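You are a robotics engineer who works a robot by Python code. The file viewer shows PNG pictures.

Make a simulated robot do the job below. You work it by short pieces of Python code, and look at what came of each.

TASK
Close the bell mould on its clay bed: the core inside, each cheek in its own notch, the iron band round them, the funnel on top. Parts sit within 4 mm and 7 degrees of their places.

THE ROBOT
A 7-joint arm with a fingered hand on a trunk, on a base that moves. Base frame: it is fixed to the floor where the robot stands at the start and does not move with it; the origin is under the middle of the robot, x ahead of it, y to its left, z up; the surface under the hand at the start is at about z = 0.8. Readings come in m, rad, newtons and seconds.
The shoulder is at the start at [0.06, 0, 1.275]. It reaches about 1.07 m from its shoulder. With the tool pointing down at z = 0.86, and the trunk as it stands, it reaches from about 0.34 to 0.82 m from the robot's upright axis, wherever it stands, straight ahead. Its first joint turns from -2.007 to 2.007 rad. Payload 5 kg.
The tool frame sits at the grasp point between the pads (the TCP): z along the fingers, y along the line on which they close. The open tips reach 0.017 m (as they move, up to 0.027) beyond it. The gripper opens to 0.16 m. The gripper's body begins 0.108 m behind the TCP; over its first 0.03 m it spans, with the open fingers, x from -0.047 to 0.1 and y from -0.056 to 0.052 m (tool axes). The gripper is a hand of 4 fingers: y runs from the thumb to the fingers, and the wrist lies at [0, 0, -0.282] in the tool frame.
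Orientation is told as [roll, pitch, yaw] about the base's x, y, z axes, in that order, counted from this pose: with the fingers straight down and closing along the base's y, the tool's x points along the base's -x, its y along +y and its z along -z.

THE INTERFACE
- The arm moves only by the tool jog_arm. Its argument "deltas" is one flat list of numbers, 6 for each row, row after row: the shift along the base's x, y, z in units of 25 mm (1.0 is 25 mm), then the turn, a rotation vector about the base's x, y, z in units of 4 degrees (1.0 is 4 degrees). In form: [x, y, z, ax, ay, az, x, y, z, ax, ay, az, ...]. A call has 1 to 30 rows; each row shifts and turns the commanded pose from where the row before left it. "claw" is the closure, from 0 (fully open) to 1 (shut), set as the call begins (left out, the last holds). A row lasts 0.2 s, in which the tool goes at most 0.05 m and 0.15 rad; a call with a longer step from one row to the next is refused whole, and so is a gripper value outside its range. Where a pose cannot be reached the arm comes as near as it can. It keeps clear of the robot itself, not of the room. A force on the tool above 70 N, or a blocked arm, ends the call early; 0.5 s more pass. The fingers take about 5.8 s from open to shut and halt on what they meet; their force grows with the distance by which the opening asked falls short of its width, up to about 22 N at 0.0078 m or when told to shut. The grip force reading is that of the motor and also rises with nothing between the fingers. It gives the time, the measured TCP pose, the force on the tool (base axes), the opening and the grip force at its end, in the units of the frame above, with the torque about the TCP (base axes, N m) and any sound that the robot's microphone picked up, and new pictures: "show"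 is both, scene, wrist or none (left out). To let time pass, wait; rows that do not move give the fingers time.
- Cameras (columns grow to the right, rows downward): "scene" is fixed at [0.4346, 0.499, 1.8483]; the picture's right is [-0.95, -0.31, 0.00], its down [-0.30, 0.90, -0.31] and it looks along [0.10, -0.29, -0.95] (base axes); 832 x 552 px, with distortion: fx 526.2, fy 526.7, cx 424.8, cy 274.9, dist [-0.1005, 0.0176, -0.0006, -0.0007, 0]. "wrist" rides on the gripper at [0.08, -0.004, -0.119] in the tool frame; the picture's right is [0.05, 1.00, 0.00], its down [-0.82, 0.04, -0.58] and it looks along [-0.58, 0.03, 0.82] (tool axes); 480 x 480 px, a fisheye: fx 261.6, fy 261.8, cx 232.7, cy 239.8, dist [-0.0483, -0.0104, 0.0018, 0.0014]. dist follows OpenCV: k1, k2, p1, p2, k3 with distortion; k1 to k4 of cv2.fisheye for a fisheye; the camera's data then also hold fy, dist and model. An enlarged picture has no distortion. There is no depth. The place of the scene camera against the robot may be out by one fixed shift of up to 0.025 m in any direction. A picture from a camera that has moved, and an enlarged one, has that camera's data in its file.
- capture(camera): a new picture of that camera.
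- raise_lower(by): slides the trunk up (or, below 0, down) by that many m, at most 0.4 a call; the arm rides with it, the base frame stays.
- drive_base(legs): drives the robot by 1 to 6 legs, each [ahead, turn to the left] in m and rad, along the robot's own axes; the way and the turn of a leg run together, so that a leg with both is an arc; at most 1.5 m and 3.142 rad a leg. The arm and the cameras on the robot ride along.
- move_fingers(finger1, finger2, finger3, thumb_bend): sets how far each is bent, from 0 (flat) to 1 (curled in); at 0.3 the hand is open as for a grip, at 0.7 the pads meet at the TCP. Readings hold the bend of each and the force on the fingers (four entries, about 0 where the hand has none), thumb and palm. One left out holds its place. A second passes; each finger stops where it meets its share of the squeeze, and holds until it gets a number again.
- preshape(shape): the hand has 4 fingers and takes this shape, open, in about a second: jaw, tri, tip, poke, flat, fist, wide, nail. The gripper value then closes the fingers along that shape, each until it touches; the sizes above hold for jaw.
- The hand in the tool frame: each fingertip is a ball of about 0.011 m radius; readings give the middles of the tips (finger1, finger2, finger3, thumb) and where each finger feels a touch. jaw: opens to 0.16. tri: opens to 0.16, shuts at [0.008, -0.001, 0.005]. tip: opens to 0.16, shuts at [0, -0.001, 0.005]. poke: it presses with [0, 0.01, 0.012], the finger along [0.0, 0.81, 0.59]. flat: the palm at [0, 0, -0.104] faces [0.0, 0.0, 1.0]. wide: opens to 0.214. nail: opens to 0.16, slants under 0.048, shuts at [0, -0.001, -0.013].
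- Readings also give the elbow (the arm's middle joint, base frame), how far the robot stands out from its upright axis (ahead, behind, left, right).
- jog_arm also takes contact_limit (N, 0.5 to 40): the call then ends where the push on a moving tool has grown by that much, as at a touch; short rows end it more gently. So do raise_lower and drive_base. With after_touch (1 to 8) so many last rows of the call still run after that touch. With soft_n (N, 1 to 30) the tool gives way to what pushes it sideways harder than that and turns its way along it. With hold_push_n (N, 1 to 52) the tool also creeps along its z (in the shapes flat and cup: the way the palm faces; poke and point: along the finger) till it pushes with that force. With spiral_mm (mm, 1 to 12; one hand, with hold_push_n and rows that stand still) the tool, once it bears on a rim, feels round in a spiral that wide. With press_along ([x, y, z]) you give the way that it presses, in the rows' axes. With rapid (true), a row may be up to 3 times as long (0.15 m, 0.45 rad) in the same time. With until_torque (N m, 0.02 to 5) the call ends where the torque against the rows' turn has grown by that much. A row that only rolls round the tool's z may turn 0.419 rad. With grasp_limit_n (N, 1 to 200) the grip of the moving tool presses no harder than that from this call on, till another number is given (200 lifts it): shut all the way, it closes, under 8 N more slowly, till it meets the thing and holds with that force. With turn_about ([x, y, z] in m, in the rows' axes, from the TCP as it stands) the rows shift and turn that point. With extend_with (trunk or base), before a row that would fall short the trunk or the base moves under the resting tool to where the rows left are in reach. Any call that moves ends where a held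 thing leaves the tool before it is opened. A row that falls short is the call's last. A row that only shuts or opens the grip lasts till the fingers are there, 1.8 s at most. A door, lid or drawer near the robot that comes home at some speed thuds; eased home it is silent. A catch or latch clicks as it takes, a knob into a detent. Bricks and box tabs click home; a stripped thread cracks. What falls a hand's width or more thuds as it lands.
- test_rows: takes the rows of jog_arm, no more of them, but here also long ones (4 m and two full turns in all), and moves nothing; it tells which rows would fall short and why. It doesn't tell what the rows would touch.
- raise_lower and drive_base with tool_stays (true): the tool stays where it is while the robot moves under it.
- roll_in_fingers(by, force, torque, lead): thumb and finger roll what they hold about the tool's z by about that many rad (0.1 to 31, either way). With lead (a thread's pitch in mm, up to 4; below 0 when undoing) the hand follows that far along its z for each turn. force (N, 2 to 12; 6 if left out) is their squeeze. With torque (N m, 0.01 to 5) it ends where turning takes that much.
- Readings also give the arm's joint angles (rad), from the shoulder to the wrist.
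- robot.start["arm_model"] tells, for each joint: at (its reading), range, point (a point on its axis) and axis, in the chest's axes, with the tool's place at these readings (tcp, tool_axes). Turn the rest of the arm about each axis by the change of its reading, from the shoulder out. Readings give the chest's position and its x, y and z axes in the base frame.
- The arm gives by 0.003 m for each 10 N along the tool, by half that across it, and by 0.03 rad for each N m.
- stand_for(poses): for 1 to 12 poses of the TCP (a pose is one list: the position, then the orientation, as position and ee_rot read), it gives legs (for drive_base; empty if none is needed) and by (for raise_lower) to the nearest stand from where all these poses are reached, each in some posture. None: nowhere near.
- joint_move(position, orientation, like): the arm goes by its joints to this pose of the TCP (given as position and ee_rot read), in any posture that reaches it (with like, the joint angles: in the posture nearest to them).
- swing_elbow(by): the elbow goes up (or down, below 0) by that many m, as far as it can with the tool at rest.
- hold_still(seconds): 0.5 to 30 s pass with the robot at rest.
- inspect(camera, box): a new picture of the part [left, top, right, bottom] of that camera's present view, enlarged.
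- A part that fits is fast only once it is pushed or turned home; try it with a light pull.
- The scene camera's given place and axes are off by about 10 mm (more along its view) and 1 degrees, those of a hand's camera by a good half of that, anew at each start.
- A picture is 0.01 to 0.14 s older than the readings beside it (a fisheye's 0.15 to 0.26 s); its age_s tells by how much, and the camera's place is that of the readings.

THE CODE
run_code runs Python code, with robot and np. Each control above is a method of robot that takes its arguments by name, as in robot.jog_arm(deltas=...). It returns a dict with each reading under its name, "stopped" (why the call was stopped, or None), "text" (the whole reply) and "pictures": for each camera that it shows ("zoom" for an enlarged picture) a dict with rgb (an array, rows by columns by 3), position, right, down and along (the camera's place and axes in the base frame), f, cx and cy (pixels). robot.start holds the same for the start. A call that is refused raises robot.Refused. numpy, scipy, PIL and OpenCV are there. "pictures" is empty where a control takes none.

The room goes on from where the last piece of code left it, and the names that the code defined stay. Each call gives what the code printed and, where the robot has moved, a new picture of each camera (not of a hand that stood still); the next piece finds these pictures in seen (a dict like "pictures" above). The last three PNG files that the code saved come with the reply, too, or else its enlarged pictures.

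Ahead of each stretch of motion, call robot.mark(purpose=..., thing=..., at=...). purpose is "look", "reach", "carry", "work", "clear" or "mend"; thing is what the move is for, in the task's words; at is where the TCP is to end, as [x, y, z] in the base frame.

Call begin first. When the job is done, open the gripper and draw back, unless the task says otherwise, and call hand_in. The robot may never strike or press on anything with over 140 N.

Request:
begin()

```text
The code runs in /workdir/runs/start0.
time_s: 0.0
position: [0.4987, -0.1738, 1.1291]
ee_rot: [-0.001, 0.001, -0.001]
force: [0.5, -0.5, -0.2]
moment: [-0.01, 0.03, 0.01]
opening: 0.1599
gripper_force: 0.0
shape: jaw
bend: [0.3, 0.3, 0.3, 0.3]
finger forces: [0.0, 0.0, 0.0, 0.1, 0.0, 0.0]
fingertips: [[0.0301, 0.0907, 0.0065], [0.0003, 0.0898, 0.0066], [-0.0296, 0.09, 0.0074], [-0.0001, -0.0921, 0.004]]
joint angles: [0.255, 0.288, -0.138, 1.991, -0.218, 1.011, -2.262]
elbow: [0.1983, -0.0396, 1.6346]
trunk travel left (down, up): [-0.884, 0.106]
robot x, y, heading: [0.001, 0.0015, -0.0]
stands out: [0.565, 0.302, 0.345, 0.345]
chest position: [0.0003, -0.0003, 1.2754]
chest axes: [[1.0, 0.0, 0.0], [0.0, 1.0, 0.0], [0.0, 0.0, 1.0]]
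at 0 s; pictures: scene, wrist
```

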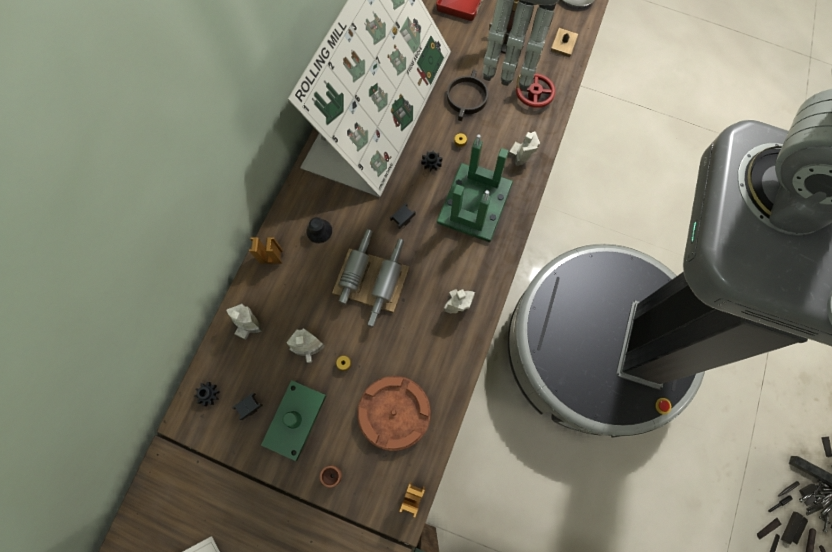

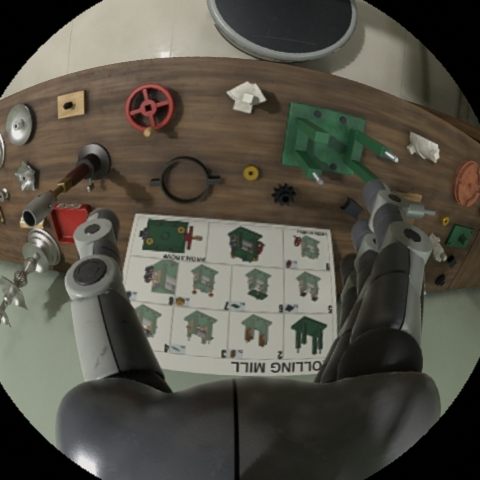

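```python
import numpy as np, cv2
from PIL import Image
print(robot.start.keys())
for k,v in robot.start['pictures'].items():
    print(k,{kk:vv for kk,vv in v.items() if kk!='rgb'})
print(robot.start['arm_model'])
Z={}
def insp(name,cam,box):
    r=robot.inspect(camera=cam,box=box)
    p=r['pictures']['zoom']; Z[name]=p
    Image.fromarray(p['rgb']).save(name+'.png')
    print(name,p['rgb'].shape,{kk:vv for kk,vv in p.items() if kk!='rgb'})
    return p
insp('bed','scene',[345,365,445,465])
insp('ch12','scene',[215,285,335,375])
insp('core','scene',[280,195,360,265])
```

```text
dict_keys(['stopped', 'text', 'time_s', 'position', 'ee_rot', 'force', 'moment', 'opening', 'gripper_force', 'shape', 'bend', 'finger forces', 'fingertips', 'joint angles', 'elbow', 'trunk travel left (down, up)', 'robot x, y, heading', 'stands out', 'chest position', 'chest axes', 'pictures', 'arm_model'])
scene {'position': array([0.4346, 0.499 , 1.8483]), 'right': array([-0.9507, -0.3102,  0.    ]), 'down': array([-0.2952,  0.9046, -0.3075]), 'along': array([ 0.0954, -0.2924, -0.9515]), 'f': 526.2, 'cx': 424.8, 'cy': 274.9, 'fy': 526.7, 'dist': array([-0.1005,  0.0176, -0.0006, -0.0007,  0.    ]), 'model': 'radial', 'age_s': 0.103}
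wrist {'position': array([ 0.4194, -0.1768,  1.247 ]), 'right': array([-5.290e-02,  9.986e-01, -5.000e-04]), 'down': array([0.8155, 0.0436, 0.5771]), 'along': array([ 0.5762,  0.03  , -0.8167]), 'f': 261.6, 'cx': 232.7, 'cy': 239.8, 'fy': 261.8, 'dist': array([-0.0483, -0.0104,  0.0018,  0.0014]), 'model': 'fisheye', 'age_s': 0.213}
{'at': [0.25517, 0.2878, -0.1384, 1.99177, -0.21869, 1.01089, -2.26212], 'range': [[-1.95477, 1.95477], [-0.31416, 2.70526], [-2.56563, 2.56563], [0.03491, 2.56563], [-2.86234, 2.86234], [-2.86234, 2.86234], [-3.00197, 3.00197]], 'point': [[0.0599, 0.0, -0.0999], [0.0599, 0.0, 0.0001], [0.0918, -0.0083, 0.1114], [0.2011, -0.0425, 0.3599], [0.3127, -0.0903, 0.3084], [0.4985, -0.1735, 0.1351], [0.4985, -0.1735, 0.0651]], 'axis': [[0.0, 0.0, -1.0], [0.2525, 0.9676, 0.0], [0.2746, -0.0717, 0.9589], [0.378, 0.925, -0.0391], [0.6947, -0.3113, -0.6484], [0.5521, 0.6671, -0.5002], [0.0, 0.0, -1.0]], 'slides': [False, False, False, False, False, False, False], 'tcp': [0.4985, -0.1735, -0.1466], 'tool_axes': [[-1.0, 0.0001, 0.0], [0.0001, 1.0, 0.0], [0.0, 0.0, -1.0]]}
bed (550, 832, 3) {'position': array([0.4346, 0.499 , 1.8483]), 'right': array([-0.9507, -0.3102,  0.    ]), 'down': array([-0.2952,  0.9046, -0.3075]), 'along': array([ 0.0954, -0.2924, -0.9515]), 'f': 2818.9, 'cx': 577.9, 'cy': -483.8, 'age_s': 0.103}
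ch12 (550, 832, 3) {'position': array([0.4346, 0.499 , 1.8483]), 'right': array([-0.9507, -0.3102,  0.    ]), 'down': array([-0.2952,  0.9046, -0.3075]), 'along': array([ 0.0954, -0.2924, -0.9515]), 'f': 3151.2, 'cx': 1325.8, 'cy': -60.7, 'age_s': 0.103}
core (550, 832, 3) {'position': array([0.4346, 0.499 , 1.8483]), 'right': array([-0.9507, -0.3102,  0.    ]), 'down': array([-0.2952,  0.9046, -0.3075]), 'along': array([ 0.0954, -0.2924, -0.9515]), 'f': 4102.2, 'cx': 1238.3, 'cy': 627.7, 'age_s': 0.103}
at 0 s; pictures: bed.png, ch12.png, core.png
```

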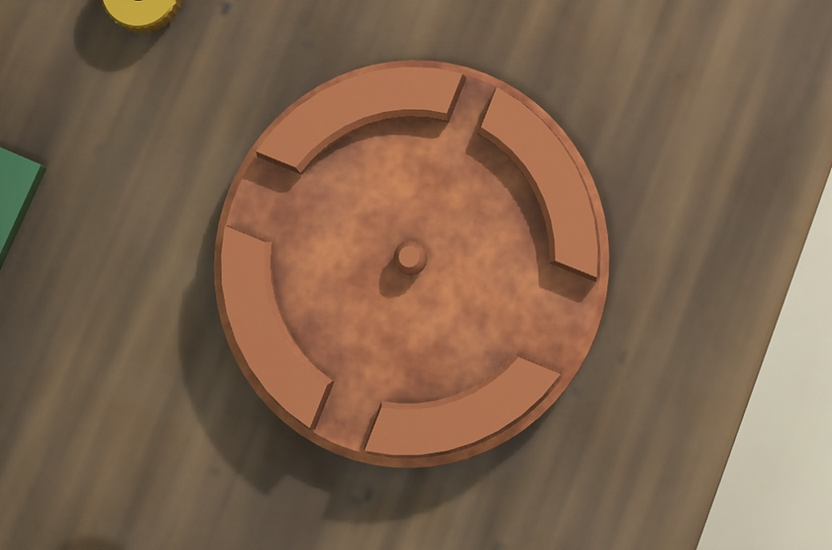

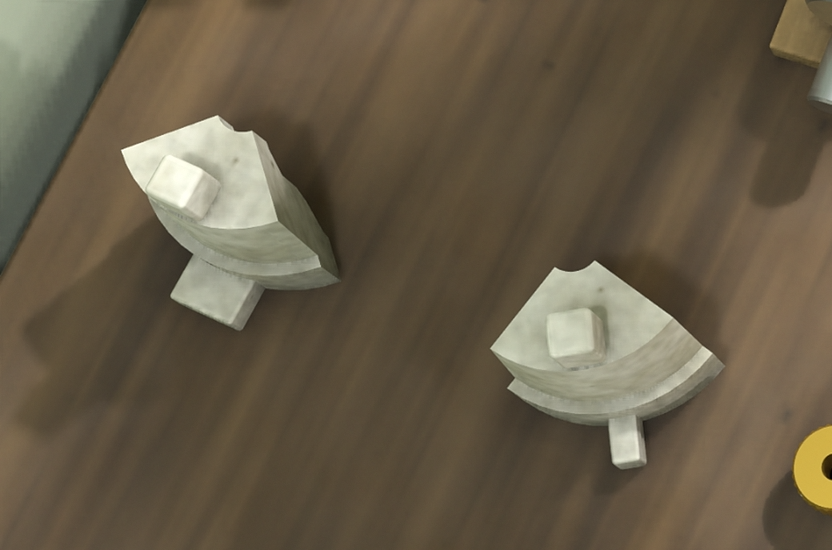

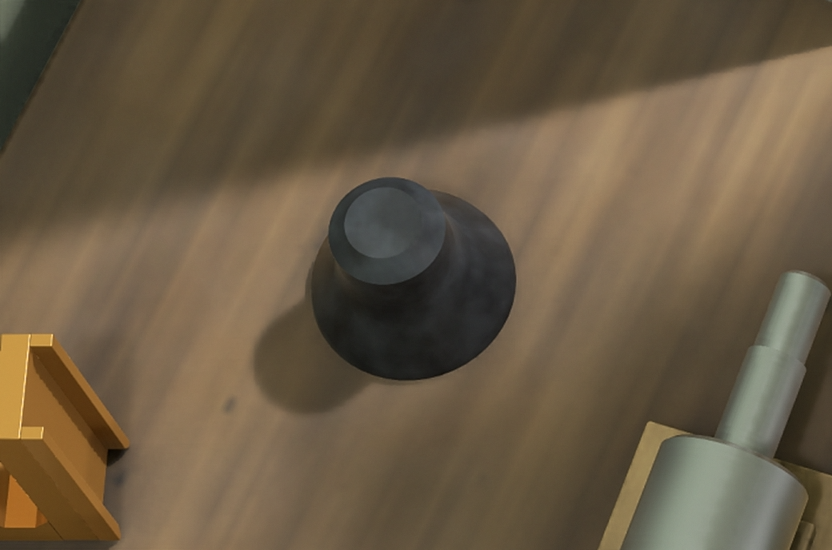

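```python
insp('ch3','scene',[420,270,500,335])
insp('ch4','scene',[485,115,565,180])
insp('band','scene',[427,62,507,132])
```

```text
ch3 (550, 832, 3) {'position': array([0.4346, 0.499 , 1.8483]), 'right': array([-0.9507, -0.3102,  0.    ]), 'down': array([-0.2952,  0.9046, -0.3075]), 'along': array([ 0.0954, -0.2924, -0.9515]), 'f': 4443.1, 'cx': 117.4, 'cy': 41.1, 'age_s': 0.103}
ch4 (550, 832, 3) {'position': array([0.4346, 0.499 , 1.8483]), 'right': array([-0.9507, -0.3102,  0.    ]), 'down': array([-0.2952,  0.9046, -0.3075]), 'along': array([ 0.0954, -0.2924, -0.9515]), 'f': 4317.5, 'cx': -417.1, 'cy': 1331.8, 'age_s': 0.103}
band (550, 832, 3) {'position': array([0.4346, 0.499 , 1.8483]), 'right': array([-0.9507, -0.3102,  0.    ]), 'down': array([-0.2952,  0.9046, -0.3075]), 'along': array([ 0.0954, -0.2924, -0.9515]), 'f': 3970.2, 'cx': 90.9, 'cy': 1634.8, 'age_s': 0.103}
at 0 s; pictures: ch3.png, ch4.png, band.png
```

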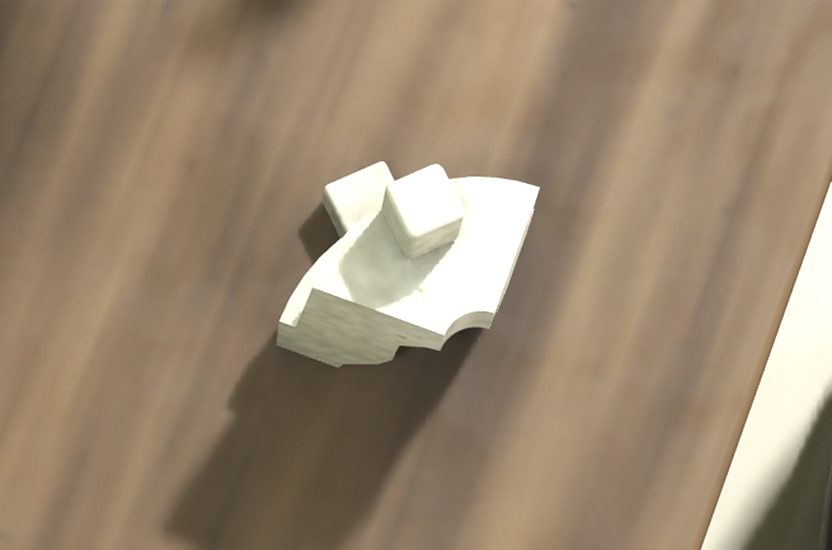

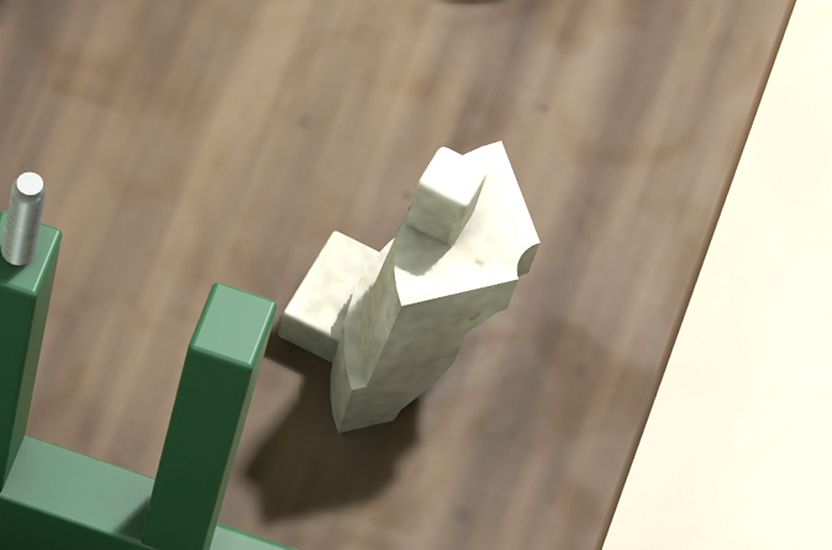

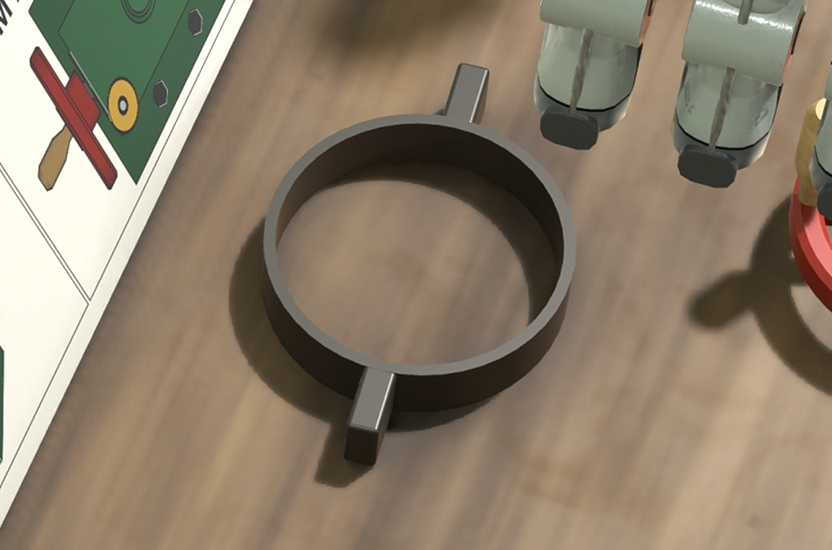

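```python
insp('funnel','scene',[295,445,365,510])
insp('wband','wrist',[140,135,230,225])
insp('wch4','wrist',[205,58,285,138])
```

```text
funnel (550, 832, 3) {'position': array([0.4346, 0.499 , 1.8483]), 'right': array([-0.9507, -0.3102,  0.    ]), 'down': array([-0.2952,  0.9046, -0.3075]), 'along': array([ 0.0954, -0.2924, -0.9515]), 'f': 4182.4, 'cx': 1185.9, 'cy': -1367.9, 'age_s': 0.103}
wband (480, 480, 3) {'position': array([ 0.4194, -0.1768,  1.247 ]), 'right': array([-5.290e-02,  9.986e-01, -5.000e-04]), 'down': array([0.8155, 0.0436, 0.5771]), 'along': array([ 0.5762,  0.03  , -0.8167]), 'f': 1214.4, 'cx': 489.0, 'cy': 548.7, 'age_s': 0.213}
wch4 (480, 480, 3) {'position': array([ 0.4194, -0.1768,  1.247 ]), 'right': array([-5.290e-02,  9.986e-01, -5.000e-04]), 'down': array([0.8155, 0.0436, 0.5771]), 'along': array([ 0.5762,  0.03  , -0.8167]), 'f': 1016.9, 'cx': 177.8, 'cy': 900.4, 'age_s': 0.213}
at 0 s; pictures: funnel.png, wband.png, wch4.png
```

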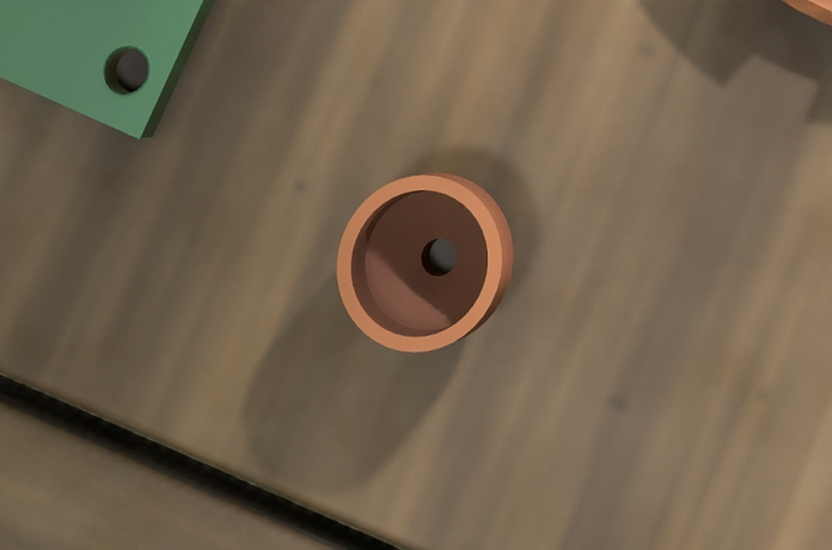

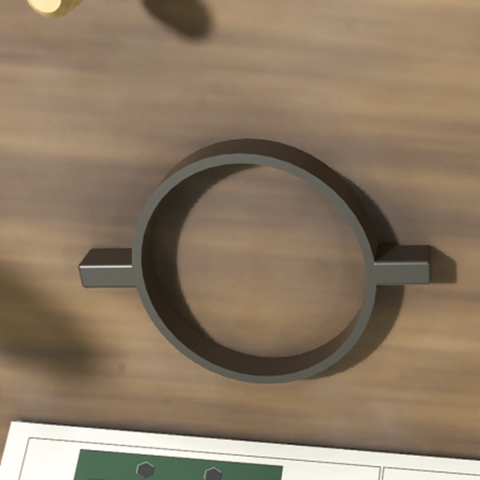

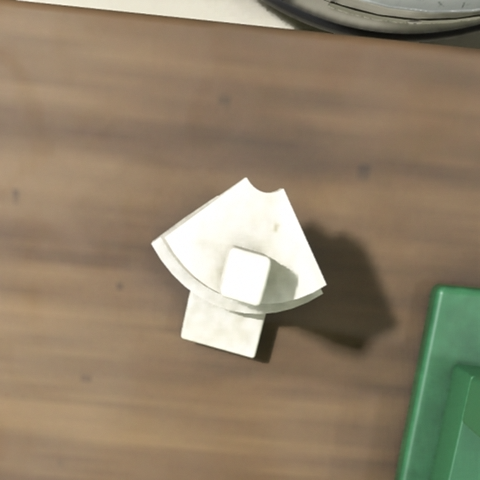

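```python
from scipy.spatial.transform import Rotation as Rot
from scipy.optimize import least_squares
np.set_printoptions(precision=4,suppress=True,linewidth=150)
def camR(p):
    R=np.stack([p['right'],p['down'],p['along']],1).astype(float)
    u,s,vt=np.linalg.svd(R); return u@vt
def norm_px(p,uv):
    uv=np.asarray(uv,float).reshape(-1,2)
    K=np.array([[p['f'],0,p['cx']],[0,p.get('fy',p['f']),p['cy']],[0,0,1]])
    m=p.get('model')
    if m=='fisheye':
        xy=cv2.fisheye.undistortPoints(uv.reshape(-1,1,2),K,np.array(p['dist'],float)).reshape(-1,2)
    elif m=='radial':
        xy=cv2.undistortPointsIter(uv.reshape(-1,1,2),K,np.array(p['dist'],float),None,None,(3,50,1e-10)).reshape(-1,2) if hasattr(cv2,'undistortPointsIter') else cv2.undistortPoints(uv.reshape(-1,1,2),K,np.array(p['dist'],float)).reshape(-1,2)
    else:
        xy=(uv-[p['cx'],p['cy']])/[p['f'],p.get('fy',p['f'])]
    return xy
def rays(p,uv):
    xy=norm_px(p,uv)
    d=np.c_[xy,np.ones(len(xy))]@camR(p).T
    return d/np.linalg.norm(d,axis=1,keepdims=True)
def onz(p,uv,z):
    d=rays(p,uv); o=np.asarray(p['position'])
    t=(z-o[2])/d[:,2]
    return o+d*t[:,None]
def proj(p,X):
    X=np.asarray(X,float).reshape(-1,3)
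    c=(X-p['position'])@camR(p)
    K=np.array([[p['f'],0,p['cx']],[0,p.get('fy',p['f']),p['cy']],[0,0,1]])
    m=p.get('model')
    if m=='fisheye':
        r=np.hypot(c[:,0],c[:,1]); th=np.arctan2(r,c[:,2]); k=p['dist']
        td=th*(1+k[0]*th**2+k[1]*th**4+k[2]*th**6+k[3]*th**8)
        xy=c[:,:2]*(td/np.maximum(r,1e-12))[:,None]
    elif m=='radial':
        return cv2.projectPoints(c,np.zeros(3),np.zeros(3),K,np.array(p['dist'],float))[0].reshape(-1,2)
    else: xy=c[:,:2]/c[:,2:]
    return xy*[K[0,0],K[1,1]]+[K[0,2],K[1,2]]
def tri(obs):
    A=np.zeros((3,3));b=np.zeros(3)
    for p,uv in obs:
        d=rays(p,uv)[0];M=np.eye(3)-np.outer(d,d);A+=M;b+=M@p['position']
    X=np.linalg.solve(A,b)
    res=[np.linalg.norm(np.cross(X-p['position'],rays(p,uv)[0])) for p,uv in obs]
    return X,np.array(res)
def ortho(p,c,z,half,n=700):
    # x up, y left view
    g=np.linspace(half,-half,n)
    XX,YY=np.meshgrid(g,g,indexing='ij')
    P=np.stack([c[0]+XX,c[1]+YY,np.full_like(XX,z)],-1).reshape(-1,3)
    uv=proj(p,P).reshape(n,n,2).astype(np.float32)
    return cv2.remap(p['rgb'],uv[...,0],uv[...,1],cv2.INTER_CUBIC)
S0=robot.start['pictures']['scene'];W0=robot.start['pictures']['wrist']
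for n,uv in dict(bed=(394,414),core=(319,231),ch1=(247,322),ch2=(307,343),ch3=(458,303),ch4=(520,153),band=(467,97),funnel=(331,476),mill=(473,205),rolls=(370,280),plate=(293,420)).items():
    print(n,onz(S0,uv,0.8))
print('ch4 top corners')
for a,b in [((500,141),(163,237)),((540,243),(247,177)),((517,279),(284,189)),((402,305),(327,286))]:
    print(tri([(Z['ch4'],a),(Z['wch4'],b)]))
print('ch4 tab')
for a,b in [((336,231),(180,338)),((282,312),(256,358))]:
    print(tri([(Z['ch4'],a),(Z['wch4'],b)]))
print('knob')
for a,b in [((442,146),(220,295)),((486,170),(230,247)),((466,207),(271,258)),((419,182),(261,306))]:
    print(tri([(Z['ch4'],a),(Z['wch4'],b)]))
print('band')
for a,b in [((459,64),(80,287)),((490,68),(80,266)),((349,428),(429,283)),((380,432),(429,260))]:
    print(tri([(Z['band'],a),(Z['wband'],b)]))
Image.fromarray(ortho(S0,(0.5,0.2),0.8,0.6,1000)).save('o.png')
Image.fromarray(ortho(W0,(0.5,0.2),0.8,0.6,1000)).save('o2.png')
```

```text
bed [[0.5085 0.4652 0.8   ]]
core [[0.7879 0.1531 0.8   ]]
ch1 [[0.856  0.3873 0.8   ]]
ch2 [[0.7213 0.3883 0.8   ]]
ch3 [[0.4558 0.2135 0.8   ]]
ch4 [[ 0.4236 -0.1685  0.8   ]]
band [[ 0.582  -0.2772  0.8   ]]
funnel [[0.5844 0.6123 0.8   ]]
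mill [[ 0.4891 -0.0089  0.8   ]]
rolls [[0.6451 0.2231 0.8   ]]
plate [[0.6915 0.5386 0.8   ]]
ch4 top corners
(array([ 0.4199, -0.1794,  0.8831]), array([0.0133, 0.0133]))
(array([ 0.4032, -0.1559,  0.8781]), array([0.014, 0.014]))
(array([ 0.4058, -0.1445,  0.877 ]), array([0.0137, 0.0137]))
(array([ 0.4308, -0.128 ,  0.8785]), array([0.0126, 0.0126]))
ch4 tab
(array([ 0.4523, -0.172 ,  0.8374]), array([0.0123, 0.0123]))
(array([ 0.4585, -0.1446,  0.8353]), array([0.0112, 0.0112]))
knob
(array([ 0.4332, -0.1617,  0.9007]), array([0.0127, 0.0127]))
(array([ 0.4211, -0.1599,  0.8975]), array([0.0129, 0.0129]))
(array([ 0.4232, -0.1478,  0.8977]), array([0.0129, 0.0129]))
(array([ 0.4357, -0.1495,  0.901 ]), array([0.0123, 0.0123]))
band
(array([ 0.5824, -0.3   ,  0.8746]), array([0.0027, 0.0027]))
(array([ 0.5727, -0.2972,  0.88  ]), array([0.0029, 0.0029]))
(array([ 0.5825, -0.187 ,  0.851 ]), array([0.005, 0.005]))
(array([ 0.5733, -0.1872,  0.8528]), array([0.0051, 0.0051]))
at 0 s; pictures: o.png, o2.png
```

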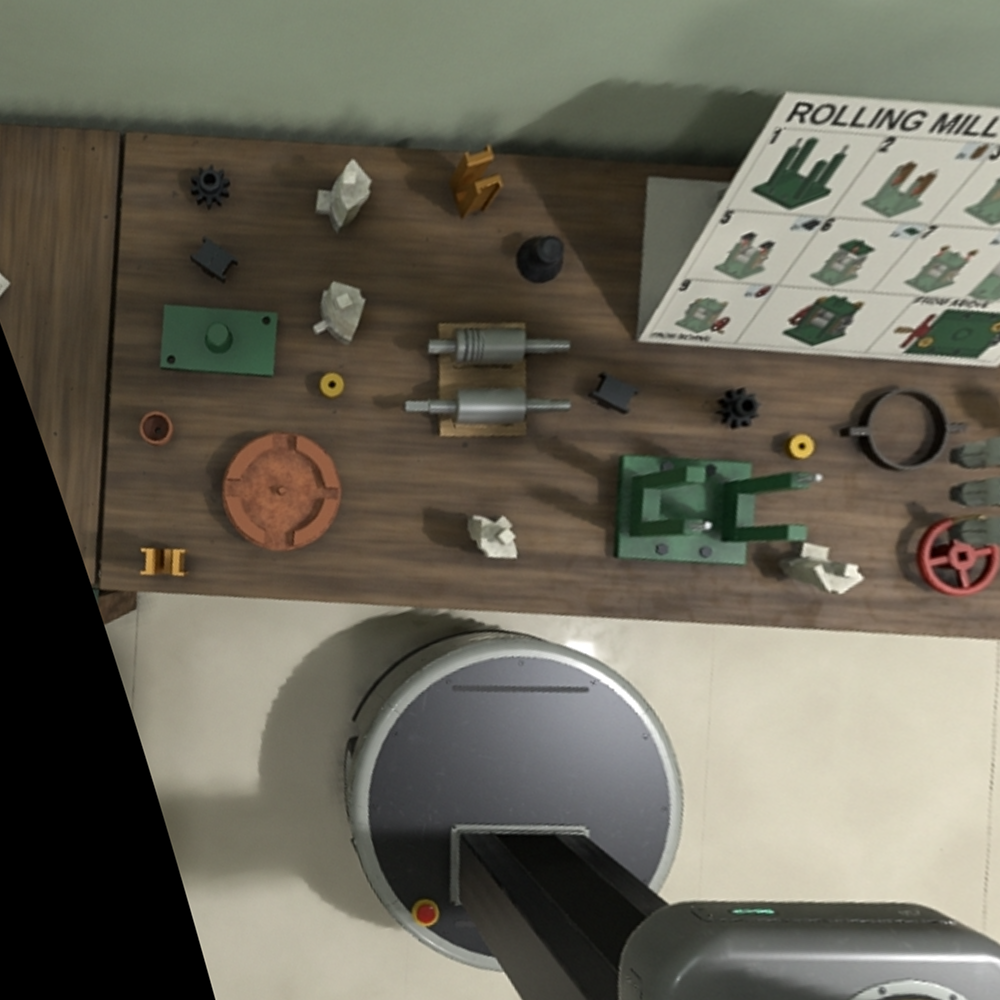

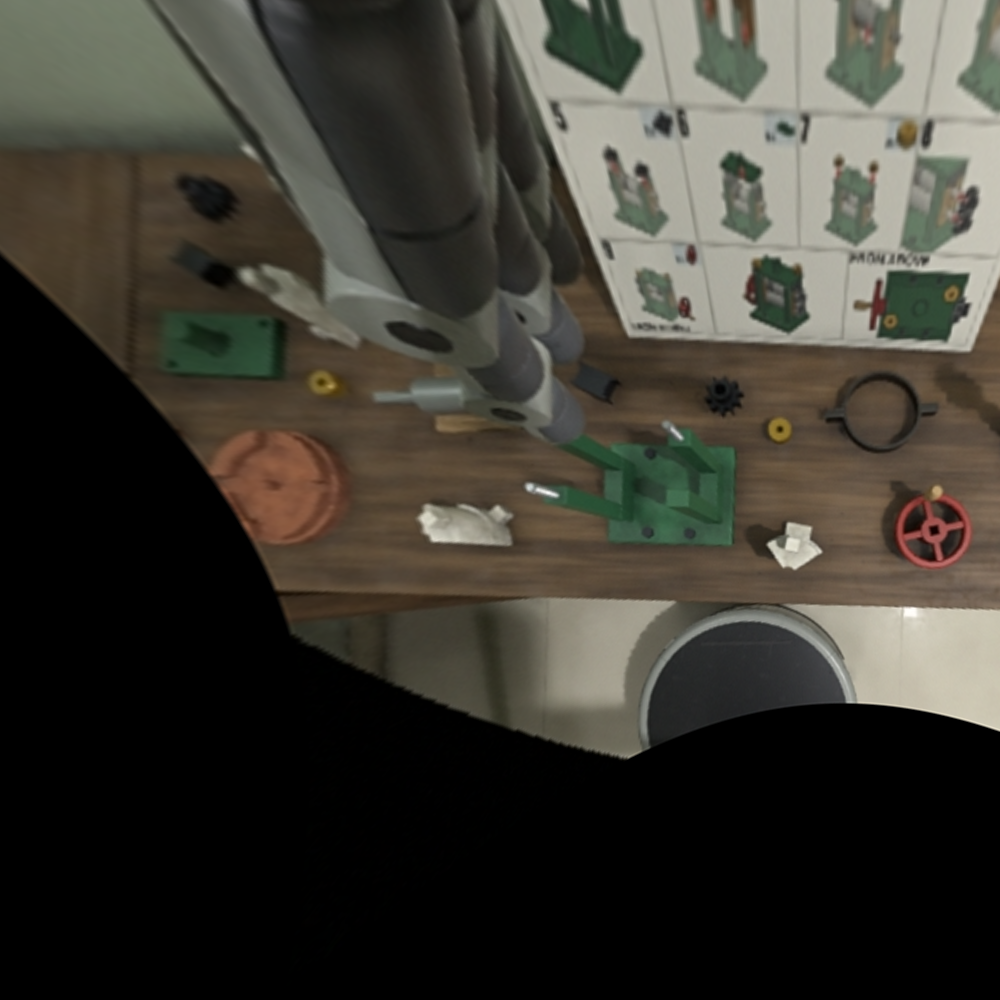

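```python
import pickle,time
def zoom(cam,box):
    r=robot.inspect(camera=cam,box=[int(round(b)) for b in box]); return r['pictures']['zoom']
def zoom_at(cam,P,X,half):
    u,v=proj(P,X)[0]
    W,H=(832,552) if cam=='scene' else (480,480)
    hx=half*(1.5 if cam=='scene' else 1)
    u=np.clip(u,hx,W-hx);v=np.clip(v,half,H-half)
    return zoom(cam,[u-hx,v-half,u+hx,v+half])
t=time.time()
ST=[]
for top in range(0,552-60,75):
    top=min(top,552-92)
    for left in range(100,640,110):
        c=onz(S0,[(left+a,top+b) for a in (10,69,128) for b in (10,46,82)],0.8)
        if ((c[:,0]>0.37)&(c[:,0]<0.93)).any():
            ST.append(zoom('scene',[left,top,left+138,top+92]))
print(len(ST),time.time()-t)
def wtiles(boxes=None):
    if boxes is None:
        boxes=[[l,t,l+120,t+120] for t in (40,135,230) for l in (35,132,228,325)]
    return [zoom('wrist',b) for b in boxes]
WT0=wtiles()+[zoom('wrist',[390,110,470,190]),zoom('wrist',[400,150,480,230]),zoom('wrist',[400,205,480,285])]
print(time.time()-t)
def mosaic(tiles,x0,x1,y0,y1,z,res):
    xs=np.arange(x1,x0,-res);ys=np.arange(y1,y0,-res)
    XX,YY=np.meshgrid(xs,ys,indexing='ij')
    P=np.stack([XX,YY,np.full_like(XX,z)],-1).reshape(-1,3)
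    acc=np.zeros(XX.shape+(3,),np.float32);ws=np.zeros(XX.shape,np.float32)
    for p in tiles:
        uv=proj(p,P).reshape(XX.shape+(2,)).astype(np.float32)
        front=(((P-p['position'])@p['along'])>0.01).reshape(XX.shape)
        H,W=p['rgb'].shape[:2]
        w=np.clip(np.minimum(np.minimum(uv[...,0],W-1-uv[...,0]),np.minimum(uv[...,1],H-1-uv[...,1]))-2,0,None)**2*front
        if w.max()==0: continue
        acc+=cv2.remap(p['rgb'],uv[...,0],uv[...,1],cv2.INTER_LINEAR)*w[...,None];ws+=w
    return (acc/np.maximum(ws,1e-6)[...,None]).astype(np.uint8),ws>0
M,_=mosaic(ST,0.33,0.96,-0.45,0.72,0.8,0.0007)
Image.fromarray(M).save('m.png')
M2,_=mosaic(WT0,0.33,0.96,-0.45,0.72,0.8,0.0007)
Image.fromarray(M2).save('m2.png')
```

```text
27 23.99571180343628
34.90302515029907
at 0 s; pictures: m.png, m2.png
```

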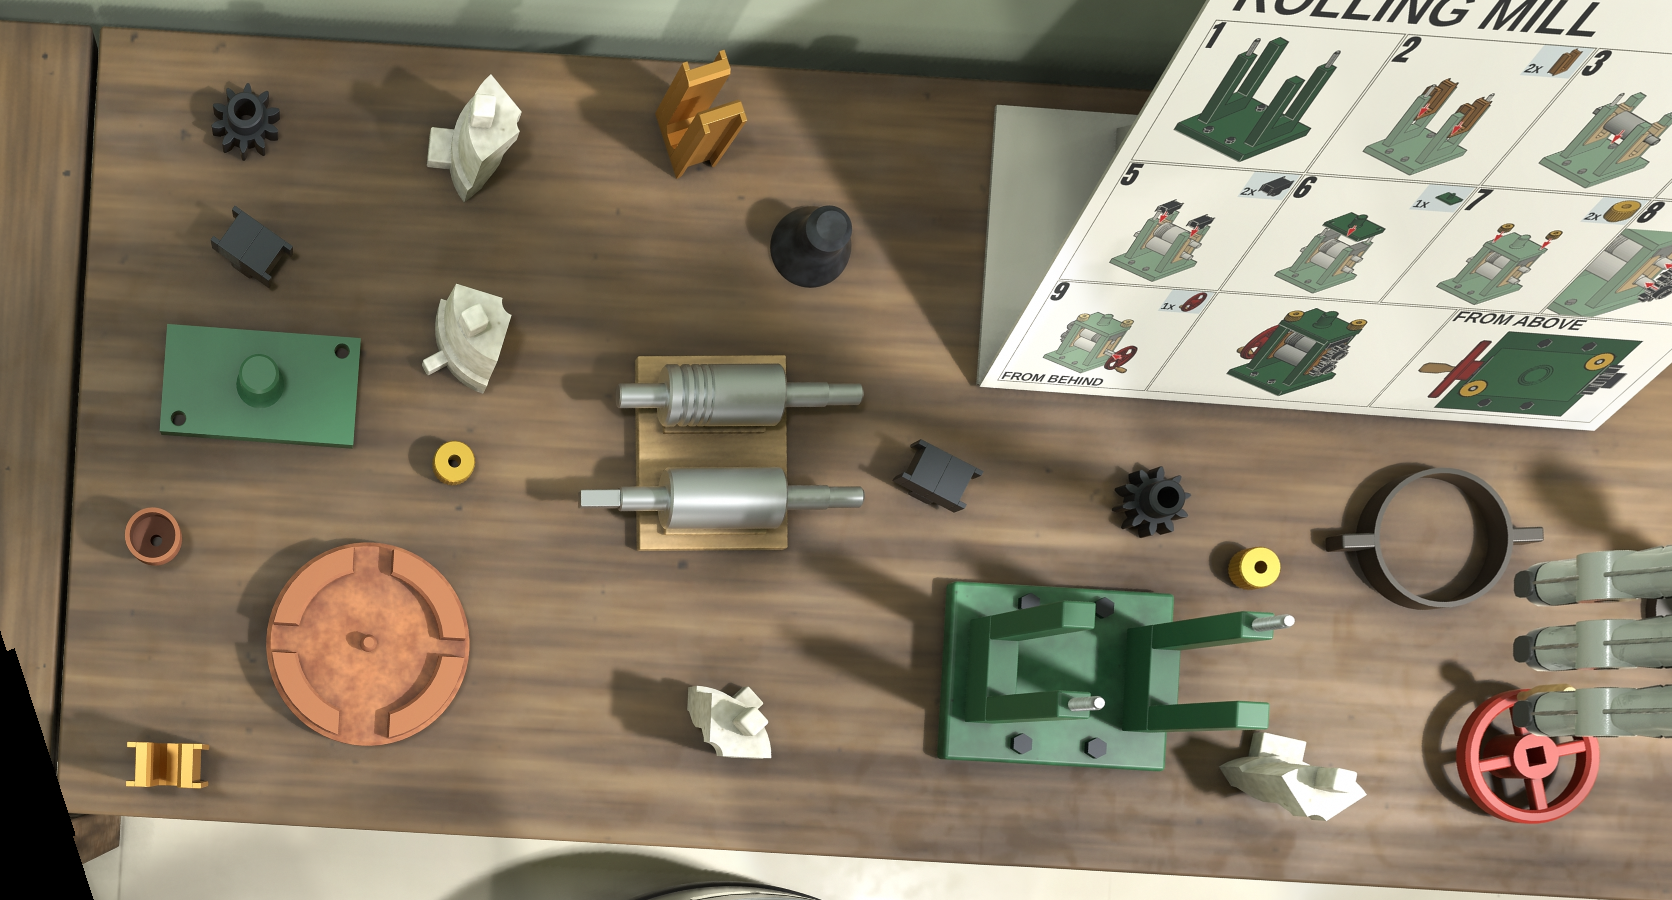

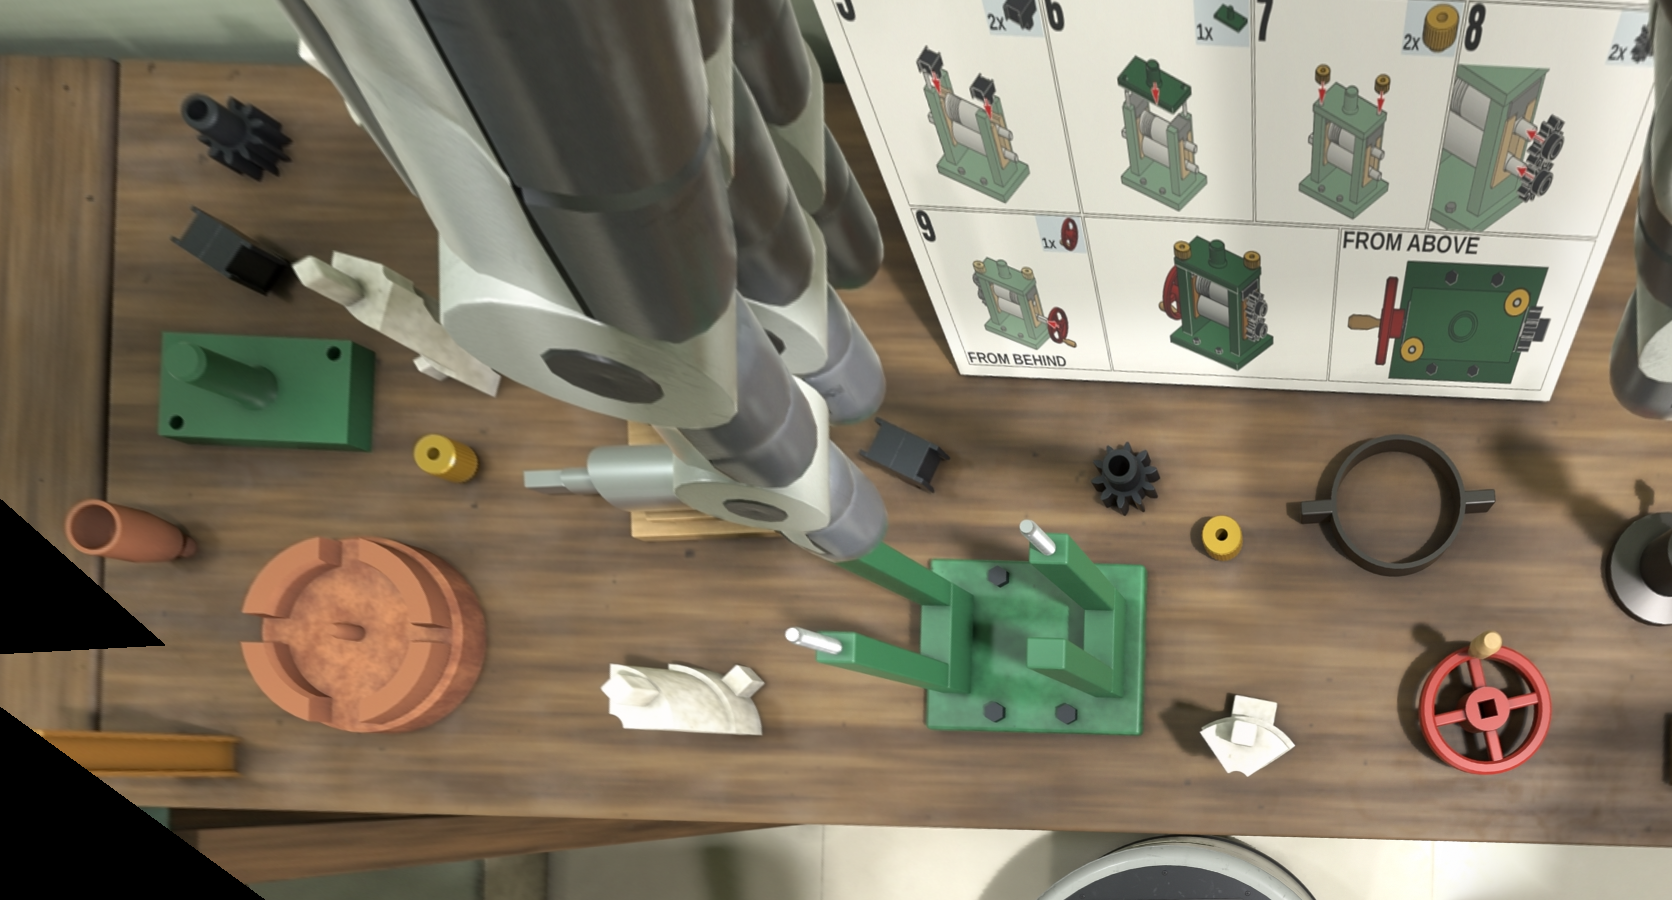

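```python
R0=np.diag([-1.,1,-1])
def toolR(e): return Rot.from_euler('xyz',e).as_matrix()@R0
def mray(P,uv):
    X=np.array([0.96-uv[1]*0.0007,0.72-uv[0]*0.0007,0.8]);d=X-P['position'];d/=np.linalg.norm(d)
    return d@camR(P)
VIEWS={'S':dict(kind='s',pos=np.array(S0['position']),R=camR(S0)),'W0':dict(kind='w',pos=np.array(W0['position']),R=camR(W0))}
pairs=dict(knot1=((67,173),(90,198)),knot2=((135,38),(151,68)),ph1=((178,418),(176,423)),ph2=((342,351),(333,353)),
pc1=((167,324),(163,333)),pc2=((161,431),(159,435)),pc3=((360,338),(351,340)),pc4=((353,445),(348,442)),
nut1=((454,461),(433,453)),nut2=((1260,567),(1221,535)),g1=((245,109),(198,107)),g2=((1167,497),(1119,465)),
funtop=((152,535),(93,527)),pin1=((1098,703),(793,635)),pin2=((1289,621),(1027,527)),b1=((1022,743),(994,711)),b2=((1097,748),(1066,713)),
wheel=((1537,756),(1487,709)),bc1=((980,386),(960,374)),bc2=((1594,430),(1549,400)),lug1=((1543,528),(1495,490)),lug2=((1343,536),(1302,503)),
peg=((368,643),(338,631)),c3=((689,686),(611,664)),c2=((456,284),(336,252)),n9=((1060,292),(926,226)),n7=((1486,197),(1262,22)),n8=((1650,212),(1474,32)),post=((1268,703),(1064,640)))
OBS=[]
for k,(a,b) in pairs.items():
    OBS.append((k,'S',mray(S0,a),0.0008));OBS.append((k,'W0',mray(W0,b),0.0012))
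CAL=dict(s=np.zeros(6),w=np.zeros(6),zt=0.8)
def vpose(v,cal):
    c=cal[v['kind']]
    return v['pos']+v['R']@c[:3], v['R']@Rot.from_rotvec(c[3:]).as_matrix()
def tri_obs(ob,cal):
    A=np.zeros((3,3));b=np.zeros(3);L=[]
    for _,vn,d,s in ob:
        o,R=vpose(VIEWS[vn],cal);dw=R@d;w=1/(s*(o[2]-0.8))**2;M=(np.eye(3)-np.outer(dw,dw))*w;A+=M;b+=M@o;L.append((o,dw,s))
    X=np.linalg.solve(A,b)
    return X,np.concatenate([np.cross((X-o)/np.linalg.norm(X-o),dw)/s for o,dw,s in L])
def f(x):
    cal=dict(s=x[:6],w=x[6:12]);r=[]
    for k in pairs:
        X,e=tri_obs([o for o in OBS if o[0]==k],cal);r.append(e)
        if k.startswith('knot') or k.startswith('bc'): r.append([(X[2]-x[12])/0.002])
    o,R=vpose(VIEWS['S'],cal)
    for tip,uv in zip(robot.start['fingertips'][:3],[(1545,712),(1545,646),(1545,580)]):
        X=np.array(robot.start['position'])+R0@tip
        r.append(np.cross((X-o)/np.linalg.norm(X-o),R@mray(S0,uv))/0.008)
    r+= [x[:3]/0.015,x[3:6]/0.015,x[6:9]/0.004,x[9:12]/0.008,[(x[12]-0.8)/0.01]]
    return np.concatenate(r)
sol=least_squares(f,np.r_[np.zeros(12),0.8],loss='soft_l1');print(sol.x,sol.cost)
CAL=dict(s=sol.x[:6],w=sol.x[6:12],zt=sol.x[12])
for k in pairs:
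    X,e=tri_obs([o for o in OBS if o[0]==k],CAL);print(k,X,np.linalg.norm(e).round(2))
def cor(p,kind=None,cal=None):
    cal=cal or CAL
    kind=kind or ('s' if p['position'][2]>1.8 else 'w')
    o,R=vpose(dict(kind=kind,pos=np.array(p['position']),R=camR(p)),cal)
    q=dict(p);q.update(position=o,right=R[:,0],down=R[:,1],along=R[:,2]);return q
print('board top',tri([(cor(S0),(289,98)),(cor(W0),(343,377))]))
```

```text
[ 0.0011  0.0008  0.0383  0.0019 -0.0093 -0.0228 -0.0031 -0.0002 -0.011   0.0005 -0.0034  0.003   0.8008] 17.875590326193954
knot1 [0.8251 0.6646 0.8006] 0.23
knot2 [0.9175 0.621  0.8005] 0.3
ph1 [0.6586 0.5844 0.8122] 0.54
ph2 [0.7067 0.476  0.8119] 0.11
pc1 [0.7211 0.5934 0.812 ] 0.64
pc2 [0.6499 0.5954 0.8126] 0.07
pc3 [0.7159 0.4641 0.8114] 0.25
pc4 [0.6449 0.4669 0.8111] 1.06
nut1 [0.6342 0.3998 0.8173] 0.4
nut2 [ 0.5772 -0.1398  0.8137] 0.06
g1 [0.8615 0.5436 0.8266] 1.39
g2 [ 0.6212 -0.0717  0.823 ] 0.82
funtop [0.577  0.597  0.8366] 0.03
pin1 [0.477  0.0437 0.9619] 0.21
pin2 [ 0.5263 -0.064   0.9616] 0.29
b1 [0.4559 0.0171 0.8154] 0.09
b2 [ 0.4541 -0.0327  0.8159] 0.53
wheel [ 0.4553 -0.3208  0.8219] 0.26
bc1 [0.6959 0.0454 0.8033] 0.14
bc2 [ 0.6778 -0.3731  0.7996] 0.48
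lug1 [ 0.6086 -0.3303  0.8113] 0.39
lug2 [ 0.5997 -0.1959  0.8121] 0.33
peg [0.5109 0.4543 0.8249] 0.13
c3 [0.4849 0.2477 0.8468] 2.61
c2 [0.7386 0.405  0.8584] 0.08
n9 [0.7376 0.0286 0.8767] 0.6
n7 [ 0.7708 -0.1738  0.9528] 4.58
n8 [ 0.7685 -0.2749  0.9488] 0.41
post [ 0.4804 -0.0711  0.933 ] 0.51
board top (array([0.8371, 0.045 , 1.0788]), array([0.0009, 0.0009]))
at 0 s; pictures: none, as the robot has not moved
```

```python
def grid(img,c,half,step=0.01):
    img=img.copy();n=img.shape[0];s=(n-1)/(2*half)
    ov=img.copy()
    for x in np.arange(np.ceil((c[0]-half)/step),np.floor((c[0]+half)/step)+1)*step:
        v=int(round((c[0]+half-x)*s));cv2.line(ov,(0,v),(n,v),(0,255,255),1);cv2.putText(img,'%.2f'%x,(2,v-2),0,0.4,(255,255,0),1);cv2.putText(ov,'%.2f'%x,(2,v-2),0,0.4,(255,255,0),1)
    for y in np.arange(np.ceil((c[1]-half)/step),np.floor((c[1]+half)/step)+1)*step:
        u=int(round((c[1]+half-y)*s));cv2.line(ov,(u,0),(u,n),(0,255,255),1);cv2.putText(img,'%.2f'%y,(u+2,12),0,0.4,(255,255,0),1);cv2.putText(ov,'%.2f'%y,(u+2,12),0,0.4,(255,255,0),1)
    return cv2.addWeighted(img,0.8,ov,0.2,0)
def save(n,img): Image.fromarray(img).save(n+'.png')
save('a',ortho(cor(Z['bed']),(0.511,0.454),0.822,0.08,801))
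ims=[ortho(cor(Z['ch12']),(0.84,0.385),0.81,0.06,601),ortho(cor(Z['ch12']),(0.712,0.39),0.81,0.06,601),ortho(cor(Z['ch3']),(0.465,0.21),0.81,0.06,601),ortho(cor(Z['wch4']),(0.448,-0.155),0.81,0.06,601)]
save('b',np.vstack([np.hstack(ims[:2]),np.hstack(ims[2:])]))
a=zoom_at('wrist',W0,(0.465,0.22,0.83),25);b=zoom_at('wrist',W0,(0.51,0.45,0.81),28);c=zoom_at('wrist',W0,(0.58,0.6,0.82),20)
save('c',np.hstack([a['rgb'],b['rgb'],c['rgb']]))
```

```text
at 0 s; pictures: a.png, b.png, c.png
```

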